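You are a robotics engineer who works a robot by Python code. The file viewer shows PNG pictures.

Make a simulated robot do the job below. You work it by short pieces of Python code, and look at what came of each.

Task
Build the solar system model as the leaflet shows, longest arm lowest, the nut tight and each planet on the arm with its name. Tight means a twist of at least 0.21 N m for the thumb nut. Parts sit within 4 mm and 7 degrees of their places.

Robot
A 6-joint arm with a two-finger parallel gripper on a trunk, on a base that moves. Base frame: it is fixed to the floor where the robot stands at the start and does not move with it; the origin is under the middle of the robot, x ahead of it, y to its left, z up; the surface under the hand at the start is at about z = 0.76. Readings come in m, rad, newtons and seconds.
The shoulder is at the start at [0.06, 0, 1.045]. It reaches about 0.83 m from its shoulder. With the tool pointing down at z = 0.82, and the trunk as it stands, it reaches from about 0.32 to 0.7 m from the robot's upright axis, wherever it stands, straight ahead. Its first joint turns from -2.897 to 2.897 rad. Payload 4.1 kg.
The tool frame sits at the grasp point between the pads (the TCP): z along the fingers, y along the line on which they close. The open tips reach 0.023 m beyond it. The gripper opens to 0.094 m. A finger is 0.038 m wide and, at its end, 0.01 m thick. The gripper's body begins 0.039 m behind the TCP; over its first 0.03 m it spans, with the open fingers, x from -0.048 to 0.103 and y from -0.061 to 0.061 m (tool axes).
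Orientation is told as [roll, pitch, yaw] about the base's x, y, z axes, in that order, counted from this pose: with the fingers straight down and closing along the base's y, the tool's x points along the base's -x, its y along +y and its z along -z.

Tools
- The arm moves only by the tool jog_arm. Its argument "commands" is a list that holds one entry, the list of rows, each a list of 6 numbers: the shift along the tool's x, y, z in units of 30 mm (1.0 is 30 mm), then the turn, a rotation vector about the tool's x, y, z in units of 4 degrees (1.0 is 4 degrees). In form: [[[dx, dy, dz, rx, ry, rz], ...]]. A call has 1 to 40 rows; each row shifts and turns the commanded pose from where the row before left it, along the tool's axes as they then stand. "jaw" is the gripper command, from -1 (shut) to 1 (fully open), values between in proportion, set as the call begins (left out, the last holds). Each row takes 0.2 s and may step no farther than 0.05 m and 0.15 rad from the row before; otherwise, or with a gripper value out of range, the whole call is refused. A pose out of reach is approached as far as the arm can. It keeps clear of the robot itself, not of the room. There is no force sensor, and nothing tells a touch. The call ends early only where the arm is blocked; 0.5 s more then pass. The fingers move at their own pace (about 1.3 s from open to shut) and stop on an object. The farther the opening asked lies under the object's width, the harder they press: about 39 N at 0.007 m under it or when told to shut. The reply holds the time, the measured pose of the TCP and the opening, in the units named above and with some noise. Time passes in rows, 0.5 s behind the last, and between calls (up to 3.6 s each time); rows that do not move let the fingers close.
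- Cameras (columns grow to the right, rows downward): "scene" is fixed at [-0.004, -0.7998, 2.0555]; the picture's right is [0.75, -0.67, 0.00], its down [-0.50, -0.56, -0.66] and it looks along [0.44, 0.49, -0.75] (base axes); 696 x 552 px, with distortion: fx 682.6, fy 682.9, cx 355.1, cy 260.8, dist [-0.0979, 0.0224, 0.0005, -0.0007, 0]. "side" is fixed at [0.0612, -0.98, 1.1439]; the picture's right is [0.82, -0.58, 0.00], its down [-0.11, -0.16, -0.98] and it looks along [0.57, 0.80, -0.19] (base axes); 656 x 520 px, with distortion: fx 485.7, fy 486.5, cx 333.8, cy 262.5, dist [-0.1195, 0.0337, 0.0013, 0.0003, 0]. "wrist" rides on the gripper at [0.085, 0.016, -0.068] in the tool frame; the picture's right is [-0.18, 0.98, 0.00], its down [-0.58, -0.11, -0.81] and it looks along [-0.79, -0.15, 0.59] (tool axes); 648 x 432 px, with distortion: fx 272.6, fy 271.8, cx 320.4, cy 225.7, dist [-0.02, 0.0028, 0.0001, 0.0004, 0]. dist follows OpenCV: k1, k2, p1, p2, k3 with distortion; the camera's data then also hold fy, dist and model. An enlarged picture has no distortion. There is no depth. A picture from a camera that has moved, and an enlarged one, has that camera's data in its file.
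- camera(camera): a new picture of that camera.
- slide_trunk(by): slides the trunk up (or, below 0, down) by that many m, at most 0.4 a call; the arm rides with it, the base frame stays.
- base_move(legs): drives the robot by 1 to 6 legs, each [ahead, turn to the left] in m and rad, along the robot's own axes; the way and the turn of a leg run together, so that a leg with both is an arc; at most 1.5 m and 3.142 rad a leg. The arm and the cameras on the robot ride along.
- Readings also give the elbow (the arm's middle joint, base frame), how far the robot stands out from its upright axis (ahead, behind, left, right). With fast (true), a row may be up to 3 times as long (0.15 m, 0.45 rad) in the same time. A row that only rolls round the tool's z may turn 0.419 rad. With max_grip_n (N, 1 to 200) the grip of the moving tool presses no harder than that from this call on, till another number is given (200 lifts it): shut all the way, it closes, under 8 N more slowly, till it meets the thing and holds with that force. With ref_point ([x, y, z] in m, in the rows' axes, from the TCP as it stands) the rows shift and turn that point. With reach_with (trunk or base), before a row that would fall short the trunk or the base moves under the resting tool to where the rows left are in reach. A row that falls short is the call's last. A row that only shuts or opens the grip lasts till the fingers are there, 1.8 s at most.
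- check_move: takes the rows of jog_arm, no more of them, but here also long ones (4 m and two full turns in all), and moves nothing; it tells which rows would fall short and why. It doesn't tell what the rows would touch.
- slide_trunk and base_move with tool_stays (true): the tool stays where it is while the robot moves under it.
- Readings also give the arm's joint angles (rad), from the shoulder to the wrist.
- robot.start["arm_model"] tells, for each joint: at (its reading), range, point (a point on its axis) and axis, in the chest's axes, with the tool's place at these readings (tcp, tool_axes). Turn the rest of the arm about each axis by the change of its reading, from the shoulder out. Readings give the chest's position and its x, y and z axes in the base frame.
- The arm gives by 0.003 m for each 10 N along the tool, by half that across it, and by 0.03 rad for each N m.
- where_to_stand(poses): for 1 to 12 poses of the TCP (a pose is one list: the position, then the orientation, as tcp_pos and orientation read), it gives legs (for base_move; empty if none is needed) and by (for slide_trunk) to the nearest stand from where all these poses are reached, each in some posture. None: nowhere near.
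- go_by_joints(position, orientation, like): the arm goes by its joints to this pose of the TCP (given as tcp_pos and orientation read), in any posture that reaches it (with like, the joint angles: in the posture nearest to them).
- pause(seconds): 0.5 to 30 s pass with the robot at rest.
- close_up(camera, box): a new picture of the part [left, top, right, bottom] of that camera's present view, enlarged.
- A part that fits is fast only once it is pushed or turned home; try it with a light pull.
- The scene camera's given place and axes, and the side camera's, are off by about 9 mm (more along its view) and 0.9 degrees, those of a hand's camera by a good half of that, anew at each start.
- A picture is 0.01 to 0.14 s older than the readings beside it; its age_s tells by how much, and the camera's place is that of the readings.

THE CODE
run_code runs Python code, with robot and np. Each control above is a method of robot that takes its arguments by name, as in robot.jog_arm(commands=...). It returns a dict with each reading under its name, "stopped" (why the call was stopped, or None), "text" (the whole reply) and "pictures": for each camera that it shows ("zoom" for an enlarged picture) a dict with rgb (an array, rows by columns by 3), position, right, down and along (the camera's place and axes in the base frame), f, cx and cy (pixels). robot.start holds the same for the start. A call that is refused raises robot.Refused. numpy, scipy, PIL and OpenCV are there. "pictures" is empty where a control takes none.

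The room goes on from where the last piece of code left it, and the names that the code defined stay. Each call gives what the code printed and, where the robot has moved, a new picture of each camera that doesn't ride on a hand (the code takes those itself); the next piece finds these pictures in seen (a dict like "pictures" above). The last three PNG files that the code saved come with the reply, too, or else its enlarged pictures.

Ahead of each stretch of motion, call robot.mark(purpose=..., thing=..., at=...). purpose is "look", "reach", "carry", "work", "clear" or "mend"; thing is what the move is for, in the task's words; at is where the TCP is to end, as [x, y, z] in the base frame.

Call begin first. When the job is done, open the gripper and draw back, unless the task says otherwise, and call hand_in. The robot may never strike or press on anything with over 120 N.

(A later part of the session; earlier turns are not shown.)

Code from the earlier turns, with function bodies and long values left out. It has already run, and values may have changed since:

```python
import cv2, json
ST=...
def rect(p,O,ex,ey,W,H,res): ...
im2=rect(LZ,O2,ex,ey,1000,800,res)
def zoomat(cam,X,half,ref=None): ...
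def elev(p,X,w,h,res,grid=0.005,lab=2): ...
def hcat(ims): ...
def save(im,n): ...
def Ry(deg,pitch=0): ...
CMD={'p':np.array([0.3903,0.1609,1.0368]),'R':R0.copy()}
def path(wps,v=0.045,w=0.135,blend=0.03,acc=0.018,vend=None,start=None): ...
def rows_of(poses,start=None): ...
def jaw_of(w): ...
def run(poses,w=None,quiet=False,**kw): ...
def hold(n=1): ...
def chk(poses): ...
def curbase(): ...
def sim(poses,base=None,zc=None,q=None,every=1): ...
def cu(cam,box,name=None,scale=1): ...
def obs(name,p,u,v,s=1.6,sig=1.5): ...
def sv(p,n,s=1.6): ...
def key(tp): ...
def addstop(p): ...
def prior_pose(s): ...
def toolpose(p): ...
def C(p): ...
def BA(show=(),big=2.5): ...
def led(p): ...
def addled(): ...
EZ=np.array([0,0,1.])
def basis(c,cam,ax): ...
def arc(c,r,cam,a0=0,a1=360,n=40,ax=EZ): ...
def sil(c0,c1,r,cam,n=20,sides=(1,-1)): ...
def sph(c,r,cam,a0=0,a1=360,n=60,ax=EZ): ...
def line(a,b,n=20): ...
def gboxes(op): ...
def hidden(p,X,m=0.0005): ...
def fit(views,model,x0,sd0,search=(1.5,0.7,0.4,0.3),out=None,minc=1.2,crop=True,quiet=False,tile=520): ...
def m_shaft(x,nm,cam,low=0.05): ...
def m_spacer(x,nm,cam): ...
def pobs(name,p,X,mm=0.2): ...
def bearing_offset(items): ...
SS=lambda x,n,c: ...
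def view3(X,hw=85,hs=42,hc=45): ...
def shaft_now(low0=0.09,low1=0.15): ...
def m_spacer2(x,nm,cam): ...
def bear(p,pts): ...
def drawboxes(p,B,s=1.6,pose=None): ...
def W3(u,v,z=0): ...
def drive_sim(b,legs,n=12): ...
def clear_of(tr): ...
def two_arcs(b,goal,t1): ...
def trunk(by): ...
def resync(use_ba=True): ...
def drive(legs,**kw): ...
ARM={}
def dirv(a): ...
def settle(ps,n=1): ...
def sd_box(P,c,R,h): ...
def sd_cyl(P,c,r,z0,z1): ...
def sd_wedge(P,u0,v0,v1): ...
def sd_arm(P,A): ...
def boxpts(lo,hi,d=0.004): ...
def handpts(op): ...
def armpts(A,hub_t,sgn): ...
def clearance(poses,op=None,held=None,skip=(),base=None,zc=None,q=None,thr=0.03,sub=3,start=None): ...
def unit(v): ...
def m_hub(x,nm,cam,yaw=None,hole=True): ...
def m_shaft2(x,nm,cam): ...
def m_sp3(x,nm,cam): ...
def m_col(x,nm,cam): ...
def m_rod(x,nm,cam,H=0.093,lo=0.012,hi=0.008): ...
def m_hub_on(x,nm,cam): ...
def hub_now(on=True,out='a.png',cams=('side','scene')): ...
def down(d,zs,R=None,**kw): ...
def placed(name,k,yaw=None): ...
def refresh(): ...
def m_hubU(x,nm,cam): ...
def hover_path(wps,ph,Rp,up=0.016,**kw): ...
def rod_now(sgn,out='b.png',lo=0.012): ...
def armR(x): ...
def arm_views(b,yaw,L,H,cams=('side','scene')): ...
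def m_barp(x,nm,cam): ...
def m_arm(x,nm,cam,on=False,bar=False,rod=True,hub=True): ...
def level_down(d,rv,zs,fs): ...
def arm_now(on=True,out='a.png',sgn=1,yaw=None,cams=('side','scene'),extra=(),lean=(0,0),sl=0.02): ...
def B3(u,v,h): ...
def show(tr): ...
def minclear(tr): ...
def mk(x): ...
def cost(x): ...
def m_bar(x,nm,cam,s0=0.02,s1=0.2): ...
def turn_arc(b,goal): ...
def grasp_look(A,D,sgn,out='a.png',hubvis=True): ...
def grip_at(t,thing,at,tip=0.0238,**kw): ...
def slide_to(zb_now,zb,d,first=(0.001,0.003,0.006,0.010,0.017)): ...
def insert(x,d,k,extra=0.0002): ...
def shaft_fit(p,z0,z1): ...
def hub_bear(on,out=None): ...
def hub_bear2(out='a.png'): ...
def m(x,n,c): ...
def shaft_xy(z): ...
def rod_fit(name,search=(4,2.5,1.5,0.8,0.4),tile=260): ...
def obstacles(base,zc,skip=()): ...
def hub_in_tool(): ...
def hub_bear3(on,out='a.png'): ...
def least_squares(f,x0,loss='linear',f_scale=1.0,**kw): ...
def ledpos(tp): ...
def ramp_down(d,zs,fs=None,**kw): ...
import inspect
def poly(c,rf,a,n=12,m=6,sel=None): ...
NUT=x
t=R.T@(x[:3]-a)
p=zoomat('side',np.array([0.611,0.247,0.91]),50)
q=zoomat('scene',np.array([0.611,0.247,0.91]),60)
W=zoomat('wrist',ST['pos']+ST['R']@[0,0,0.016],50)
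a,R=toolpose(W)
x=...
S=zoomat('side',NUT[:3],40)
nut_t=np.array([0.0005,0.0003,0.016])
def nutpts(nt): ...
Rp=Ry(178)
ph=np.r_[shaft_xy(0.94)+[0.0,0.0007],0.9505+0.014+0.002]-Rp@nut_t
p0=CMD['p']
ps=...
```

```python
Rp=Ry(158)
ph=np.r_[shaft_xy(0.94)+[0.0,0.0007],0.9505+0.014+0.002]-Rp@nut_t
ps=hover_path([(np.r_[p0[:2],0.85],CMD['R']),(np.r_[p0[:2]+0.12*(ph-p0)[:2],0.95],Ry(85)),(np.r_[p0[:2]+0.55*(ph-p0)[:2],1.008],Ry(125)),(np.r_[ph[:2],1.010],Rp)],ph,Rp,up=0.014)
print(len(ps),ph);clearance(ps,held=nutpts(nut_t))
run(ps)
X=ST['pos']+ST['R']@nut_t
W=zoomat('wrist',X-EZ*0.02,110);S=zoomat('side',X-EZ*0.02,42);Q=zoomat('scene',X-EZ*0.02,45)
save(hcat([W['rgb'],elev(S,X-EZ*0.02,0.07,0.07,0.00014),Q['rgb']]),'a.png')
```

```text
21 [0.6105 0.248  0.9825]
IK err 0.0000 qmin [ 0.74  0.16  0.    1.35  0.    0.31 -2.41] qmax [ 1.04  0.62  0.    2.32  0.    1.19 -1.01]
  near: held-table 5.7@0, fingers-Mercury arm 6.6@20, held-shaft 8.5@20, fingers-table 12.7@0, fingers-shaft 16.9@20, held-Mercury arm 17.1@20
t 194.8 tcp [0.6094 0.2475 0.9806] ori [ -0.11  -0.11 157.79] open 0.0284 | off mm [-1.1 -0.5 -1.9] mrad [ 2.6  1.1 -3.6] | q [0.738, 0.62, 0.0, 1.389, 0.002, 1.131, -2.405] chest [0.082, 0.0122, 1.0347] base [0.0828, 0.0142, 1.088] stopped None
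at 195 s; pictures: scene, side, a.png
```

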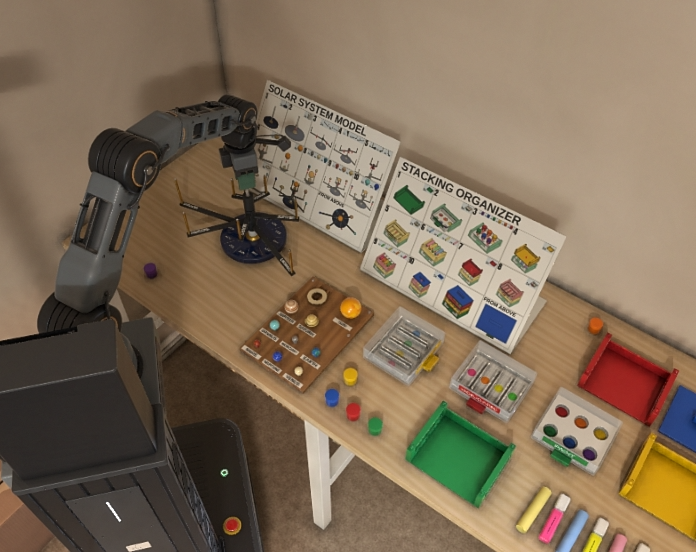

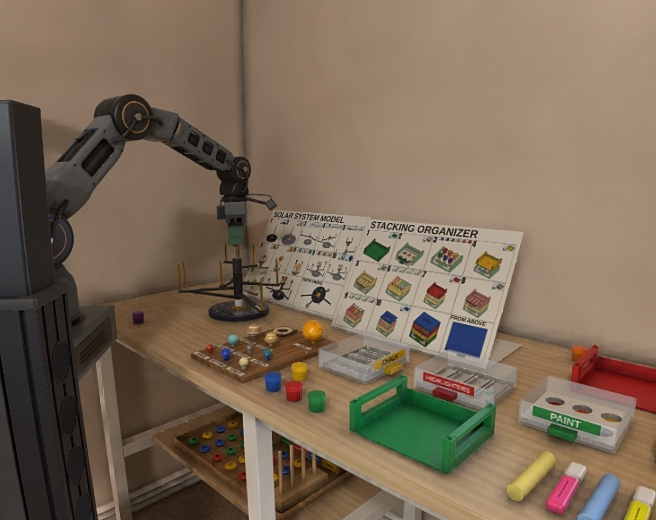

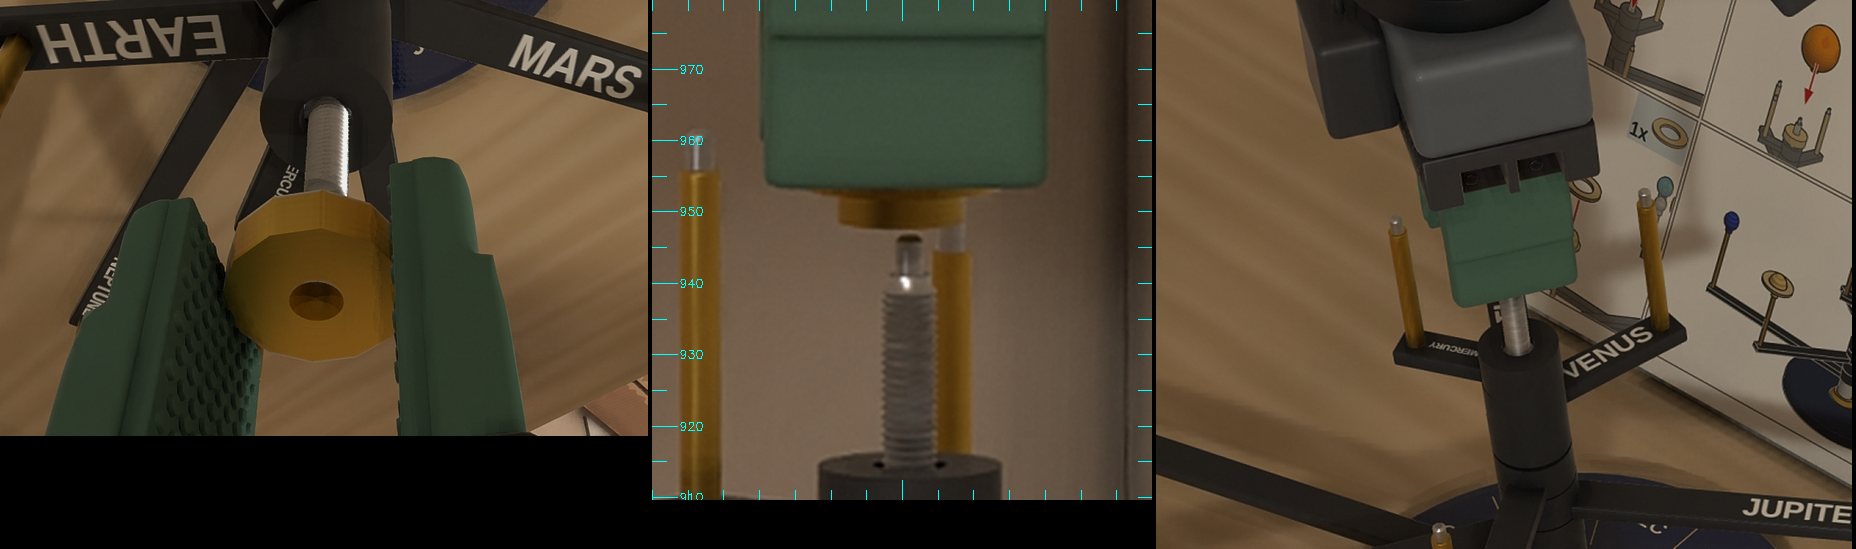

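```python
def nut_wrist(W,nt=None):
    a,R=toolpose(W);nt=nut_t if nt is None else nt;y0=np.arctan2(R[1,1],R[0,1])
    x=fit([W],lambda x,n,c:poly(np.array(x[:3]),0.01433,x[3])+arc(np.array(x[:3]),0.00428,c,n=24),[*(a+R@nt),y0],[.001,.001,.001,0.05],search=(1.5,1,0.7,0.4,0.3),minc=0.7,tile=300)
    print('  nut in tool',np.round(R.T@(x[:3]-a)*1000,2),'turn vs pads',round(np.degrees(x[3]-y0),1));return x
def nut_side(S,X):
    def m(x,n,c):
        b=np.array(x[:3])-EZ*0.014;return arc(b,x[3],c,-80,80,30)+sil(b+EZ*0.0007,b+EZ*0.0028,x[3],c,10)
    return fit([S],m,[*X,0.0088],[.0015,.0015,.002,.0005],search=(2,1.2,0.6,0.3),minc=0.7,tile=300)
ims=[]
A_=nut_wrist(W);ims.append(fit.img)
B_=fit([W],lambda x,n,c:sil(np.r_[x[:2],0.917],np.r_[x[:2],0.934],x[2],c,30),[*shaft_xy(0.93),0.0039],[.001,.001,.0002],search=(2,1.2,0.6,0.3),minc=0.7,tile=300);B_=np.r_[B_[:2],0.925];ims.append(fit.img)
A2=nut_side(S,X);ims.append(fit.img)
B2=fit([S],lambda x,n,c:sil(np.r_[x[:2],0.942],np.r_[x[:2],0.945],0.002,c,12)+sil(np.r_[x[:2],0.92],np.r_[x[:2],0.938],x[2],c,20),[*shaft_xy(0.94),0.0037],[.001,.001,.0002],search=(1.2,0.6,0.3),minc=0.7,tile=300);B2=np.r_[B2[:2],0.94];ims.append(fit.img)
d=bearing_offset([(W,A_,B_),(S,A2,B2)]);print(d*1000,A2[2]-0.014);save(hcat(ims),'a.png')
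```

```text
fit [  609.24   248.64   963.04 -1973.46] sd [0.11 0.09 0.16 9.84] | wrist 70/72 med 0.08mm
  nut in tool [-0.42 -0.05 17.25] turn vs pads -0.8
 fit [610.55 246.45   3.88] sd [0.79 0.58 0.04] | wrist 60/60 med 0.01mm
 fit [609.35 247.1  962.8    8.49] sd [0.6  1.36 0.22 0.05] | side 50/50 med 0.03mm
 fit [610.85 246.78   3.77] sd [0.4  0.91 0.03] | side 54/64 med 0.03mm
   wrist across [-0.6 -0.8] 0.99 mm; own fit [  1.31  -2.19 -38.04]
   side across [-0.92  0.4 ] -1.51 mm; own fit [  1.5   -0.32 -22.8 ]
[ 0.8269 -1.8574] 0.9488012645917572
at 195 s; pictures: a.png
```

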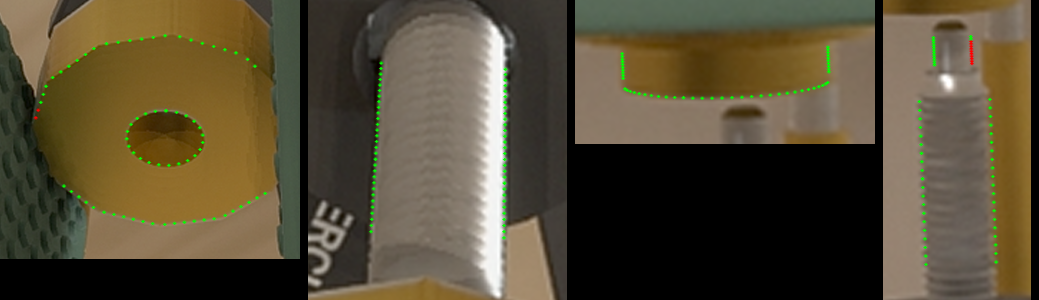

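```python
ramp_down(d*0.65,[0.0004,0.001,0.002,0.004,0.006],fs=[0.35,0.7,1,1,1])
def nut_off(zhi=0.934,out='a.png'):
    X=ST['pos']+ST['R']@nut_t
    W=zoomat('wrist',X-EZ*0.016,100);S=zoomat('side',X-EZ*0.02,42);ims=[]
    A_=nut_wrist(W);ims.append(fit.img)
    B_=fit([W],lambda x,n,c:sil(np.r_[x[:2],0.9165],np.r_[x[:2],zhi],x[2],c,30),[*shaft_xy(0.93),0.00388],[.001,.001,.0001],search=(2,1.2,0.6,0.3),minc=0.7,tile=300);B_=np.r_[B_[:2],0.925];ims.append(fit.img)
    A2=nut_side(S,X);ims.append(fit.img)
    B2=fit([S],lambda x,n,c:sil(np.r_[x[:2],0.918],np.r_[x[:2],min(0.938,A2[2]-0.018)],x[2],c,30),[*shaft_xy(0.94),0.0037],[.001,.001,.0002],search=(1.2,0.6,0.3),minc=0.7,tile=300);B2=np.r_[B2[:2],0.94];ims.append(fit.img)
    d=bearing_offset([(W,A_,B_),(S,A2,B2)]);print('to axis',np.round(d*1000,2),'boss bottom',round(A2[2]-0.014,4));save(hcat(ims+[cv2.resize(W['rgb'],None,fx=0.7,fy=0.7)]),out);return A2,d
A2,d=nut_off(0.927)
```

```text
t 196.1 tcp [0.6108 0.2461 0.9736] ori [ -0.11  -0.11 157.79] open 0.0284 | off mm [-0.2 -0.6 -2.9] mrad [ 2.6  1.1 -3.6] | q [0.742, 0.63, 0.0, 1.391, 0.002, 1.119, -2.407] chest [0.0819, 0.0121, 1.0347] base [0.0828, 0.0142, 1.088] stopped None
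 fit [  610.83   246.89   956.74 -1971.41] sd [0.11 0.09 0.15 9.89] | wrist 70/71 med 0.06mm
  nut in tool [-0.41 -0.03 17.22] turn vs pads -0.7
 fit [610.48 246.21   3.9 ] sd [0.74 0.55 0.04] | wrist 60/60 med 0.01mm
 fit [610.38 245.96 956.88   8.54] sd [0.6  1.36 0.23 0.05] | side 49/50 med 0.03mm
 fit [610.94 246.73   3.78] sd [0.41 0.91 0.03] | side 60/60 med 0.04mm
   wrist across [-0.6 -0.8] 0.76 mm; own fit [ -0.36  -0.68 -31.74]
   side across [-0.91  0.4 ] -0.2 mm; own fit [  0.56   0.77 -16.88]
to axis [-0.15 -0.84] boss bottom 0.9429
at 196 s; pictures: scene, side, a.png
```

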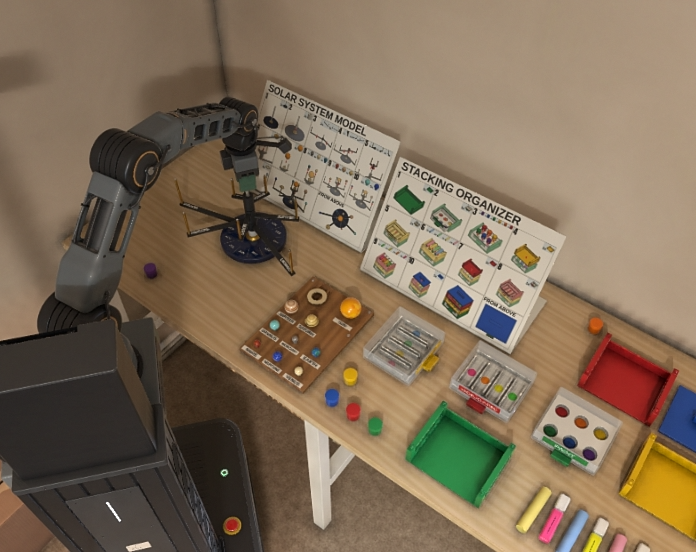

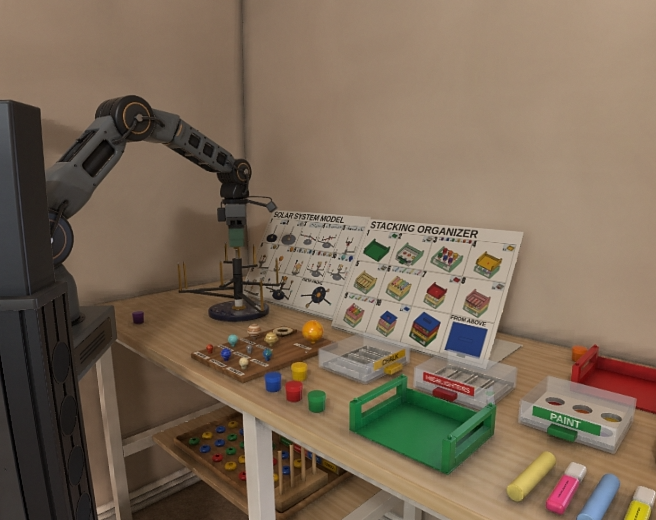

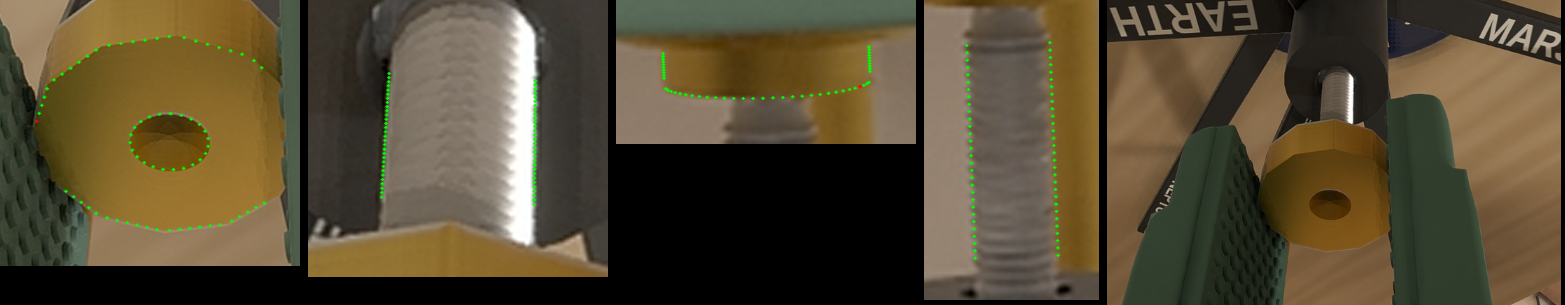

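```python
ramp_down(d*0.7,[0.0005,0.0015,0.003,0.0045,0.0058],fs=[0.4,0.8,1,1,1])
A2,d=nut_off(0.923)
```

```text
t 197.4 tcp [0.6108 0.2462 0.9685] ori [ -0.11  -0.11 157.79] open 0.0284 | off mm [-0.1  0.  -2.2] mrad [ 2.6  1.1 -3.6] | q [0.744, 0.634, 0.0, 1.401, 0.002, 1.103, -2.41] chest [0.0819, 0.0122, 1.0347] base [0.0828, 0.0142, 1.088] stopped None
 fit [  610.99   246.49   951.72 -1975.  ] sd [0.1  0.09 0.14 9.53] | wrist 70/71 med 0.04mm
  nut in tool [ 0.16  0.16 16.63] turn vs pads -1.0
 fit [610.98 247.01   3.88] sd [0.74 0.55 0.04] | wrist 60/60 med 0.01mm
 fit [610.81 245.81 951.23   8.68] sd [0.6  1.36 0.24 0.05] | side 50/50 med 0.04mm
 fit [610.93 246.73   3.78] sd [0.41 0.91 0.03] | side 60/60 med 0.03mm
   wrist across [-0.6 -0.8] -0.41 mm; own fit [ -0.02   0.52 -26.72]
   side across [-0.91  0.4 ] 0.26 mm; own fit [  0.13   0.93 -11.23]
to axis [-0.04  0.54] boss bottom 0.9372
at 197 s; pictures: scene, side, a.png
```

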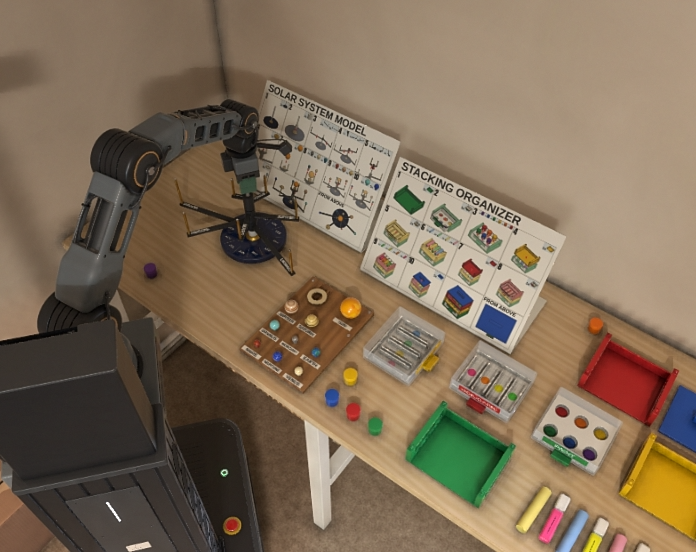

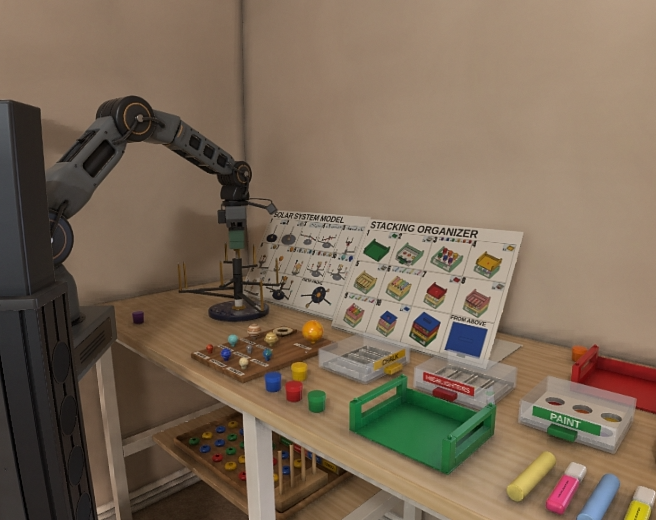

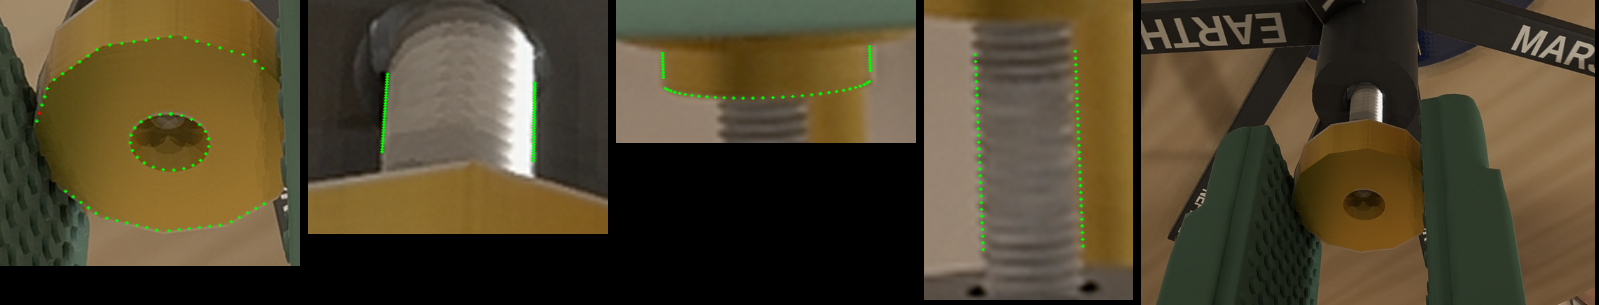

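```python
def boss_z():
    X=ST['pos']+ST['R']@nut_t;S=zoomat('side',X-EZ*0.02,42)
    def m(x,n,c):
        b=np.r_[shaft_xy(0.93),x[0]]+x[1]*np.array([0.914,-0.405,0]);return arc(b,0.0086,c,-70,70,30)+sil(b+EZ*0.0007,b+EZ*0.0028,0.0086,c,10)
    x=fit([S],m,[X[2]-0.014,0],[.002,.001],search=(1.5,1,0.6,0.3),minc=0.7,tile=300,quiet=True);boss_z.S=S;return x
z0=boss_z();print(z0,CMD['p'][2]-z0[0]);ref=CMD['p'][2]-z0[0]
for i in range(4):
    ramp_down([0,0.0001] if i==0 else [0,0],[0.0015,0.003,0.0045])
    z=boss_z();lag=ref-(CMD['p'][2]-z[0]);print('boss',np.round(z*1000,2),'held back mm',round(lag*1000,2))
    if lag>0.001: break
X=np.array([0.6108,0.2468,0.93]);W=zoomat('wrist',ST['pos']+ST['R']@nut_t-EZ*0.01,100);nut_wrist(W)
save(hcat([elev(boss_z.S,X,0.07,0.06,0.00012),W['rgb']]),'a.png')
```

```text
[0.9371 0.0004] 0.0336390420061945
t 198.5 tcp [0.6116 0.2462 0.9636] ori [ -0.11  -0.11 157.79] open 0.0284 | off mm [ 0.7 -0.1 -2.6] mrad [ 2.6  1.1 -3.6] | q [0.744, 0.639, 0.0, 1.408, 0.003, 1.093, -2.41] chest [0.0819, 0.0121, 1.0347] base [0.0828, 0.0142, 1.088] stopped None
boss [932.4   -0.16] held back mm -0.16
t 199.3 tcp [0.6104 0.2445 0.9597] ori [ -0.11  -0.11 157.79] open 0.0284 | off mm [-0.5 -1.8 -2. ] mrad [ 2.6  1.1 -3.6] | q [0.744, 0.644, 0.0, 1.41, 0.002, 1.084, -2.41] chest [0.082, 0.0122, 1.0347] base [0.0828, 0.0142, 1.088] stopped None
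boss [928.35   0.01] held back mm 0.28
t 200.2 tcp [0.6108 0.2452 0.956 ] ori [ -0.11  -0.11 157.79] open 0.0284 | off mm [-0.1 -1.1 -1.2] mrad [ 2.6  1.1 -3.6] | q [0.744, 0.651, 0.0, 1.415, 0.002, 1.073, -2.41] chest [0.082, 0.0122, 1.0347] base [0.0828, 0.0142, 1.088] stopped None
boss [927.64   0.74] held back mm 4.08
 fit [  611.76   245.49   939.2  -1974.73] sd [0.1  0.09 0.14 9.35] | wrist 67/71 med 0.04mm
  nut in tool [ 0.16  0.15 16.66] turn vs pads -1.0
at 200 s; pictures: scene, side, a.png
```

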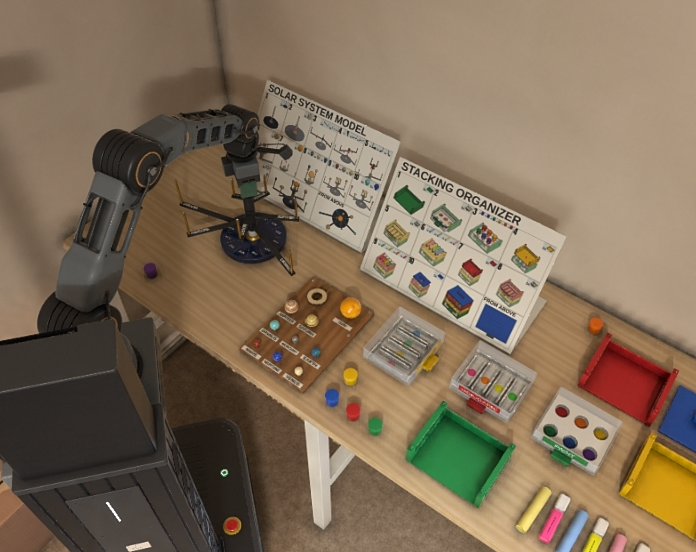

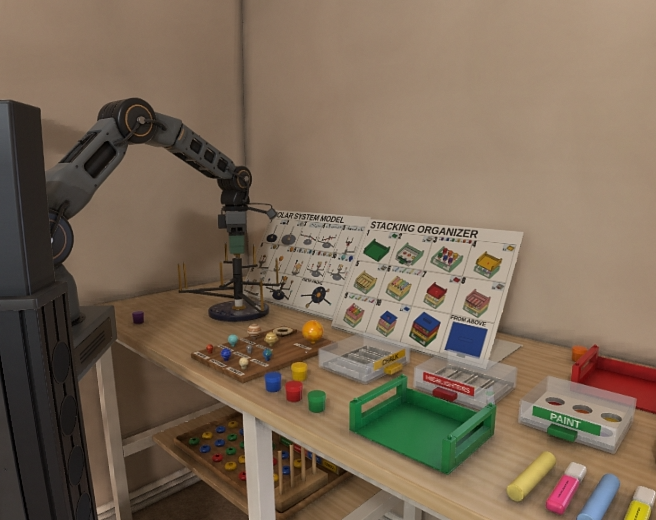

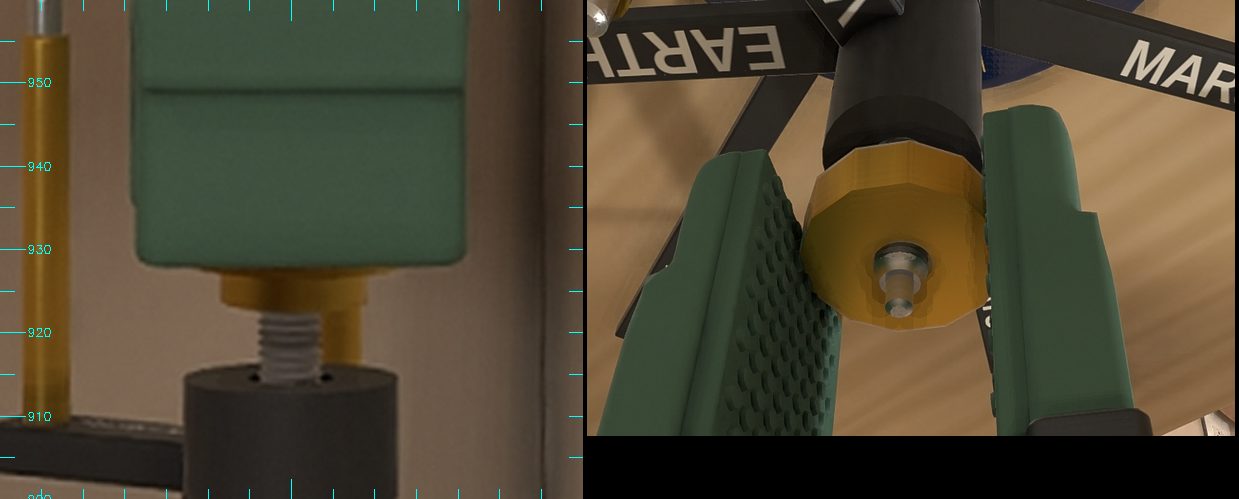

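```python
def boss_z(z0=None,out=None):
    z0=CMD['p'][2]-ref if z0 is None else z0;X=np.r_[shaft_xy(0.93),z0];S=zoomat('side',X,42)
    def m(x,n,c):
        b=np.r_[shaft_xy(0.93),x[0]]+x[1]*np.array([0.914,-0.405,0]);return arc(b,0.0087,c,-80,80,40)+sil(b+EZ*0.0007,b+EZ*0.0025,0.0087,c,10)
    x=fit([S],m,[z0,0],[.002,.001],search=(1.5,1,0.6,0.3),minc=0.7,tile=300,quiet=True);boss_z.S=S
    if out: save(hcat([elev(S,X,0.05,0.035,0.0001),fit.img]),out)
    return x
z=boss_z(out='a.png');print(z,ref-(CMD['p'][2]-z[0]))
```

```text
[0.9239 0.0002] 0.00033596539369040723
at 200 s; pictures: a.png
```

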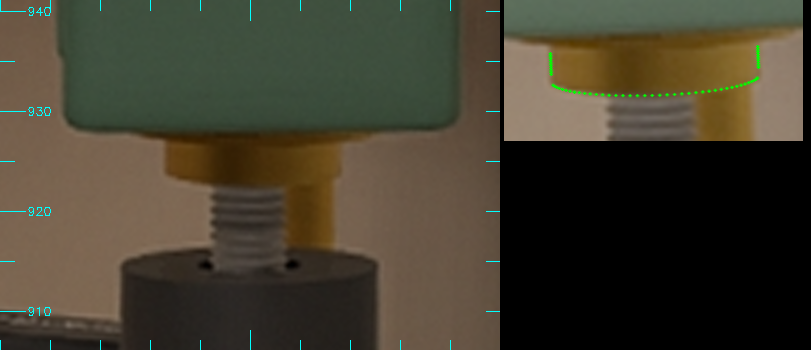

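```python
ramp_down([0,0],[0.002,0.004,0.0055])
z=boss_z(out='a.png');lag=ref-(CMD['p'][2]-z[0]);print('boss',np.round(z*1000,2),'held back mm',round(lag*1000,2))
W=zoomat('wrist',ST['pos']+ST['R']@nut_t-EZ*0.005,90);nut_wrist(W);save(W['rgb'],'b.png')
```

```text
t 201.5 tcp [0.6116 0.2456 0.9506] ori [ -0.11  -0.11 157.79] open 0.0271 | off mm [ 0.7 -0.7 -1.1] mrad [ 2.6  1.1 -3.6] | q [0.744, 0.658, 0.0, 1.417, 0.002, 1.065, -2.41] chest [0.0819, 0.0121, 1.0347] base [0.0828, 0.0142, 1.088] stopped None
boss [919.09   0.24] held back mm 1.03
 fit [  611.85   246.04   934.35 -2087.22] sd [0.1  0.09 0.14 9.57] | wrist 64/68 med 0.04mm
  nut in tool [ 0.19  0.18 16.49] turn vs pads -7.3
at 202 s; pictures: scene, side, a.png, b.png
```

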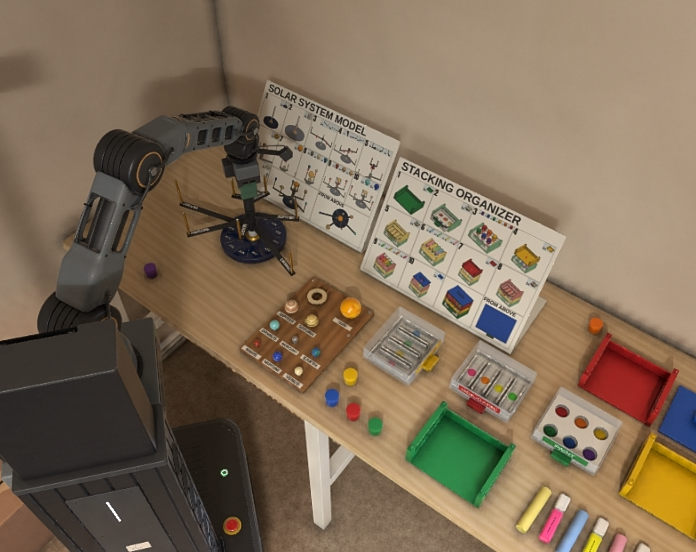

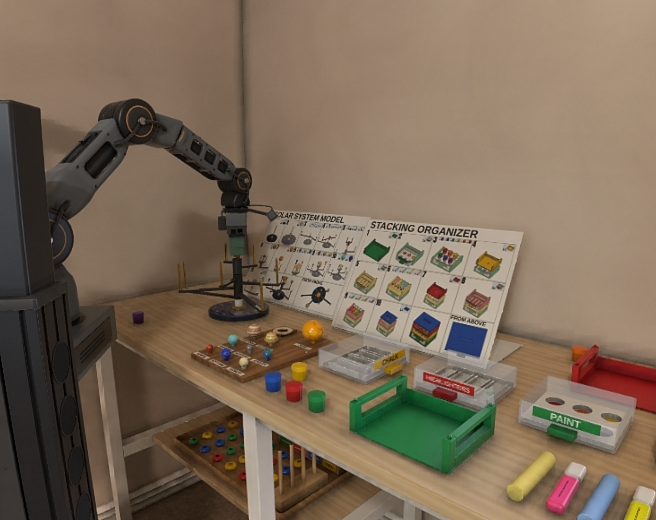

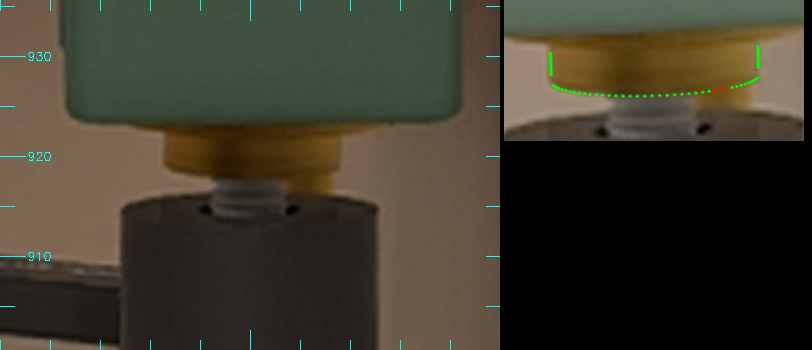

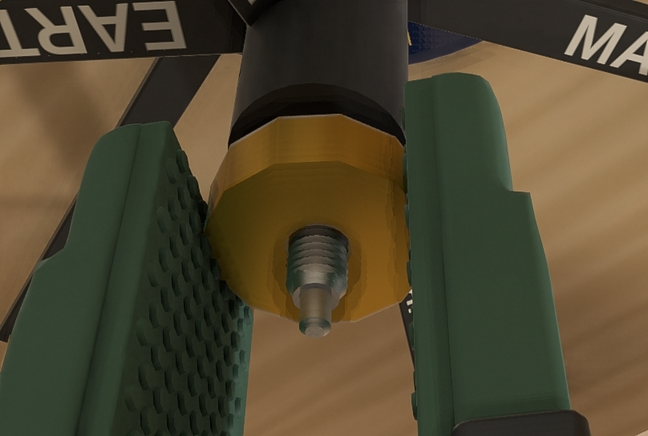

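```python
c0=shaft_xy(0.94);A=ARM['Mercury'];T=np.r_[c0+A['L']*dirv(A['yaw'])[:2],0.9525]
S=zoomat('side',T-EZ*0.01,45);Q=zoomat('scene',T-EZ*0.01,45)
def m_rodtop(x,n,c):
    t=np.array(x[:3]);return sil(t-EZ*0.001,t-EZ*0.03,0.003,c,24)+sil(t+EZ*0.001,t+EZ*0.004,0.002,c,8)+arc(t,0.003,c,-80,80,12)
x=fit([S,Q],m_rodtop,T,[.003,.003,.002],search=(2,1.2,0.6,0.3),minc=0.7,tile=400);im=fit.img
print('rod radius',np.linalg.norm(x[:2]-c0),np.degrees(np.arctan2(*(x[:2]-c0)[::-1])))
W=cu('wrist',[180,100,460,330]);a,R=toolpose(W)
# rectify the fingers' front faces (tool x=+0.019)
im2=rect(W,a+R@np.array([0.019,-0.035,0.03]),R[:,1],-R[:,2],0.07,0.06,0.0001)
im2=im2.copy()
for i in range(0,700,50): cv2.line(im2,(i,0),(i,600),(0,255,255) if i!=350 else (255,0,0),1)
save(hcat([im,im2]),'a.png');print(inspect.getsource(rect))
```

```text
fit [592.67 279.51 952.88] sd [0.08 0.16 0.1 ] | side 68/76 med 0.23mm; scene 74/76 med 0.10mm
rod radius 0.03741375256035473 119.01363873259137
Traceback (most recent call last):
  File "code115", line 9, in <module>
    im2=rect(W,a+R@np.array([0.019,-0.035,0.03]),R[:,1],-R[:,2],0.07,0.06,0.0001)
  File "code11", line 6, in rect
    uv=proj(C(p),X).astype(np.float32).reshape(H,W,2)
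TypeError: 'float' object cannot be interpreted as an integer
at 202 s; pictures: 516_zoom.png, 517_zoom.png, 518_zoom.png
```

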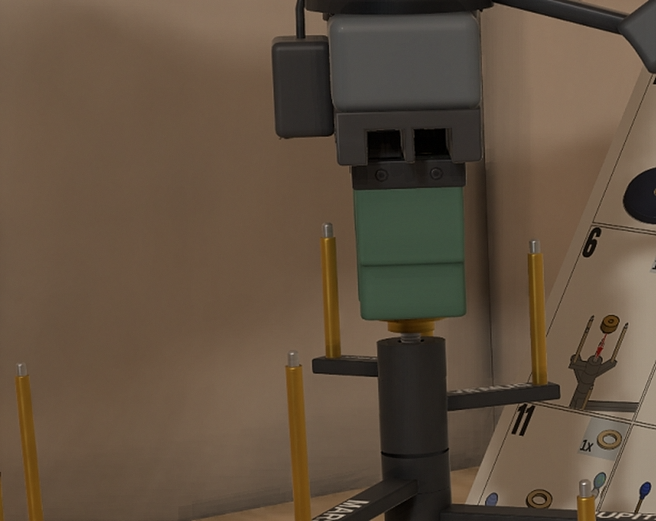

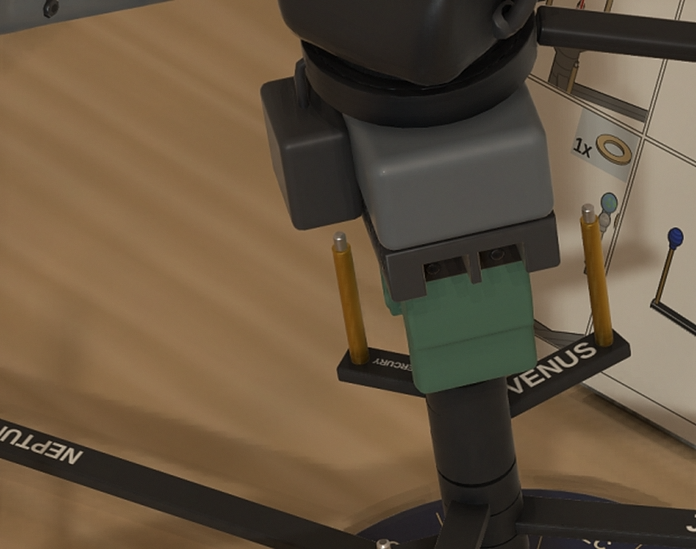

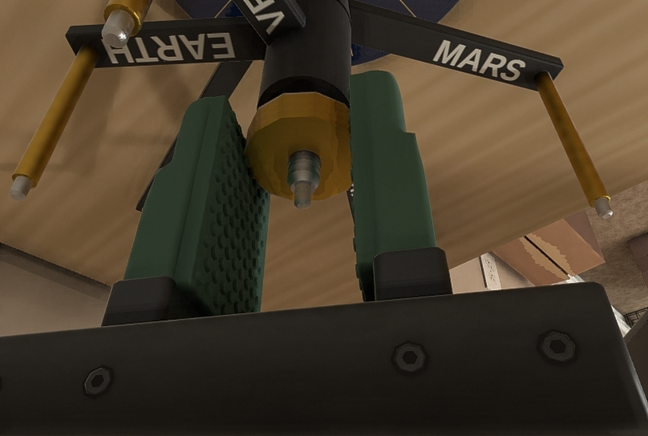

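```python
im2=rect(W,a+R@np.array([0.019,-0.035,0.03]),R[:,1],-R[:,2],1400,1000,0.00005).copy()
im2=(255*(im2/255.)**0.6).astype(np.uint8)
for i in range(0,1400,100):
    for j in range(0,1000,8): im2[j:j+3,i]=(0,255,255) if i!=700 else (255,0,0)
    cv2.putText(im2,str((i-700)//20),(i+2,15),0,0.5,(0,255,255))
for j in range(0,1000,100): cv2.putText(im2,str(30-j//20),(2,j+5),0,0.5,(255,255,0))
save(im2,'a.png')
```

```text
at 202 s; pictures: a.png
```

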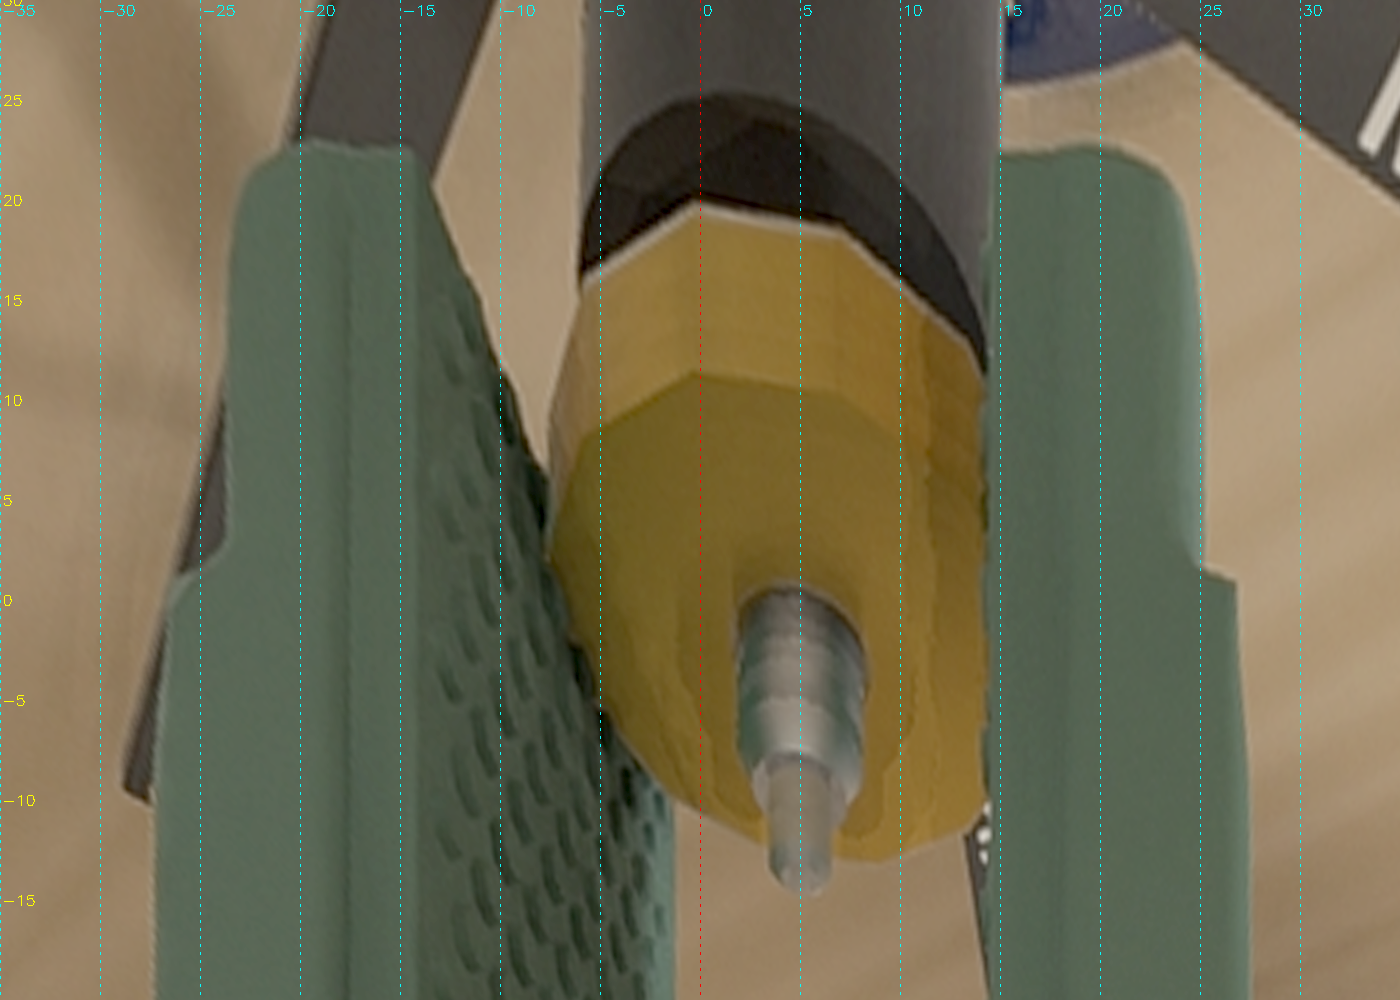

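```python
def m_rod2(x,n,c):
    t=np.array(x[:3]);u=np.array([x[3],x[4],1.]);u/=np.linalg.norm(u)
    return sil(t-u*0.001,t-u*0.044,0.00295,c,40)+sil(t+u*0.001,t+u*0.004,0.002,c,8)+arc(t,0.00295,c,-80,80,12)+arc(t-u*0.0474,0.00295,c,-80,80,12)+arc(t+u*0.006,0.0015,c,100,260,10)
S=zoomat('side',T-EZ*0.02,30);Q=zoomat('scene',T-EZ*0.02,35)
x=fit([S,Q],m_rod2,[0.5927,0.2795,0.9529,0,0],[.003,.003,.002,.05,.05],search=(1.2,0.6,0.3),minc=0.7,tile=700,out='a.png')
print('top radius',np.linalg.norm(x[:2]-c0),np.degrees(np.arctan2(*(x[:2]-c0)[::-1])));b=x[:2]-0.0474*x[3:5];print('foot radius',np.linalg.norm(b-c0),np.degrees(np.arctan2(*(b-c0)[::-1])))
```

```text
fit [592.42 279.26 953.16   7.09  24.8 ] sd [0.06 0.11 0.06 1.7  3.  ] | side 120/130 med 0.16mm; scene 118/120 med 0.12mm
top radius 0.03731585413553041 119.5364441557368
foot radius 0.0364692643938642 120.90663188005844
at 202 s; pictures: a.png
```

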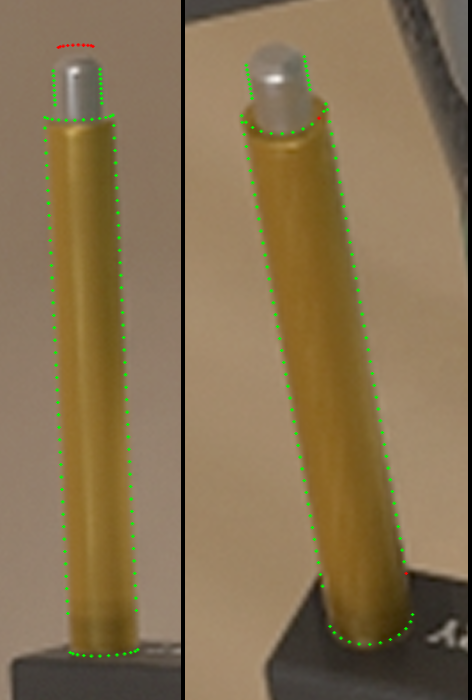

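```python
YAW=158.
def roll(to,dz=0,step=22,first=10,last=8):
    global YAW
    T=abs(to-YAW);n=1
    while True:
        st=np.array([min(step,first*(i+1),last*(n-i)) for i in range(n)],float)
        if st.sum()>=T: break
        n+=1
    f=np.cumsum(st)/st.sum();ps=[(CMD['p']+EZ*dz*k,Ry(YAW+(to-YAW)*k)) for k in f];YAW=to;return ps
def rodM(out=None):
    S=zoomat('side',T-EZ*0.02,30);Q=zoomat('scene',T-EZ*0.02,35)
    x=fit([S,Q],m_rod2,[0.5924,0.2793,0.9527,0.007,0.02],[.003,.003,.001,.02,.02],search=(2,1.2,0.6,0.3),minc=0.7,tile=400,quiet=True)
    print('  Mercury rod top',np.round(x[:3]*1000,1),'r %.1f dir %.1f'%(1000*np.linalg.norm(x[:2]-c0),np.degrees(np.arctan2(*(x[:2]-c0)[::-1]))));return x
def nut_state(out='a.png'):
    W=zoomat('wrist',ST['pos']+ST['R']@nut_t-EZ*0.005,90);a,R=toolpose(W);y0=np.arctan2(R[1,1],R[0,1]);best=None
    tip=fit([W],lambda x,n,c:sph(np.array(x[:3])-EZ*0.002,0.002,c,-70,70,20)+sil(np.array(x[:3])-EZ*0.002,np.array(x[:3])-EZ*0.004,0.002,c,8)+sil(np.array(x[:3])-EZ*0.008,np.array(x[:3])-EZ*0.012,0.0039,c,10),[*(a+R@nut_t)[:2],0.9464],[.0005,.0005,.002],search=(2,1,0.6,0.3),minc=0.7,tile=300,quiet=True);i1=fit.img
    for k in(-10,0,10):
        x=fit([W],lambda x,n,c:poly(np.array(x[:3]),0.01433,x[3]),[*(a+R@nut_t),y0+np.radians(k)],[.0005,.0005,.001,0.2],search=(1.5,1,0.7,0.4,0.3),minc=0.7,tile=300,quiet=True)
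        print('  nut',np.round(R.T@(x[:3]-a)*1000,2),'turn vs pads %.1f'%((np.degrees(x[3]-y0)+15)%30-15),end=';')
    print('\n  tip in tool',np.round(R.T@(tip[:3]-a)*1000,2))
    z=boss_z();print('  boss',np.round(z*1000,2),'held back',round((ref-(CMD['p'][2]-z[0]))*1000,2))
    save(hcat([W['rgb'],elev(boss_z.S,np.r_[c0,0.93],0.1,0.075,0.00017),i1]),out);return z
robot.mark(purpose='work',thing='thumb nut',at=[0.6108,0.2468,0.945])
run(roll(38,step=18))
z=nut_state();x=rodM()
```

```text
t 203.5 tcp [0.6105 0.2461 0.9502] ori [ 0.17  0.   38.04] open 0.0271 | off mm [-0.4 -0.2 -1.5] mrad [2.4 1.8 0.8] | q [0.744, 0.658, 0.0, 1.419, 0.005, 1.065, -0.323] chest [0.0817, 0.0123, 1.0347] base [0.0828, 0.0142, 1.088] stopped None
  nut [ 1.44  0.68 15.18] turn vs pads -8.9;  nut [ 1.41  0.66 15.22] turn vs pads -9.0;  nut [ 1.26  0.54 15.45] turn vs pads -10.2;
  tip in tool [-0.13  0.7   4.52]
  boss [918.44   0.16] held back 0.38
  Mercury rod top [592.7 278.5 953.3] r 36.5 dir 119.8
at 203 s; pictures: scene, side, a.png
```

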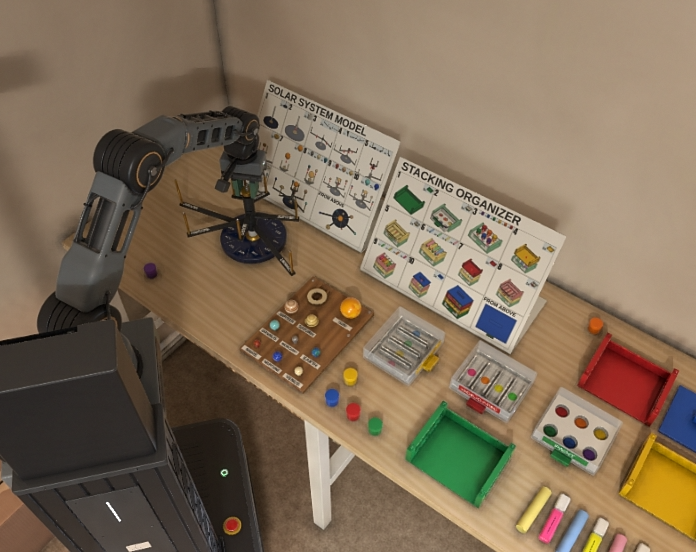

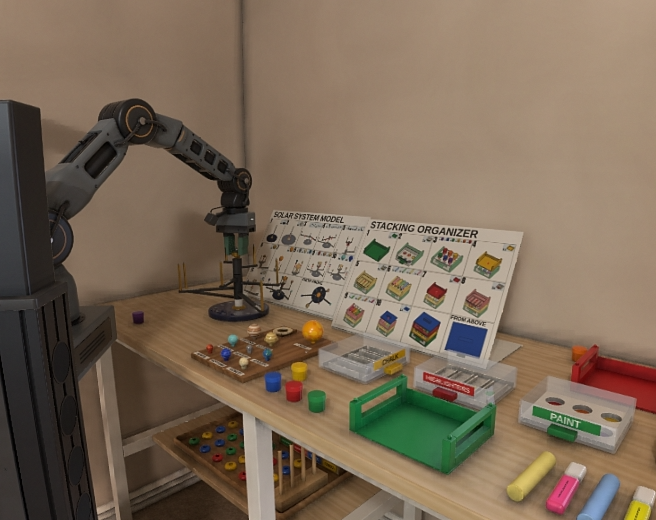

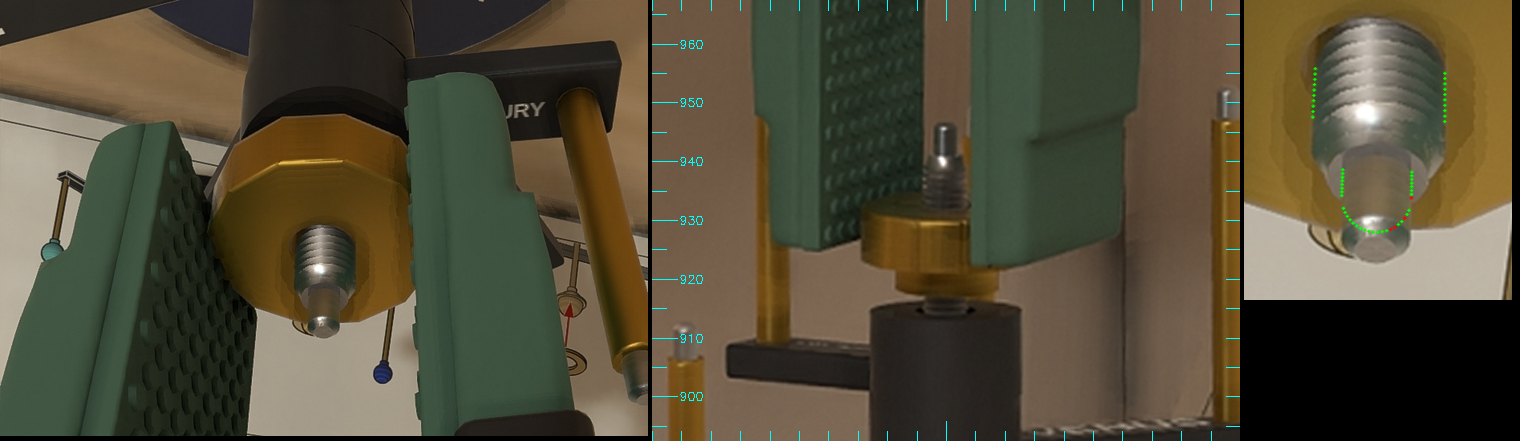

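```python
run(roll(-148,dz=-0.001,step=22))
z=nut_state();x=rodM()
```

```text
t 205.8 tcp [0.6112 0.2468 0.9493] ori [  -0.23    0.17 -147.88] open 0.0271 | off mm [ 0.3  0.5 -1.4] mrad [ 5.  -0.4  2.1] | q [0.742, 0.66, 0.0, 1.422, 0.005, 1.058, 2.923] chest [0.0821, 0.0123, 1.0348] base [0.0828, 0.0142, 1.086] stopped None
  nut [ 0.06  0.15 16.76] turn vs pads -7.5;  nut [-0.01  0.13 16.84] turn vs pads -7.2;  nut [-0.01  0.12 16.85] turn vs pads -7.3;
  tip in tool [-0.23  0.    0.68]
  boss [916.47  -0.22] held back -0.6
  Mercury rod top [593.5 280.9 953.1] r 38.2 dir 116.9
at 206 s; pictures: scene, side, a.png
```

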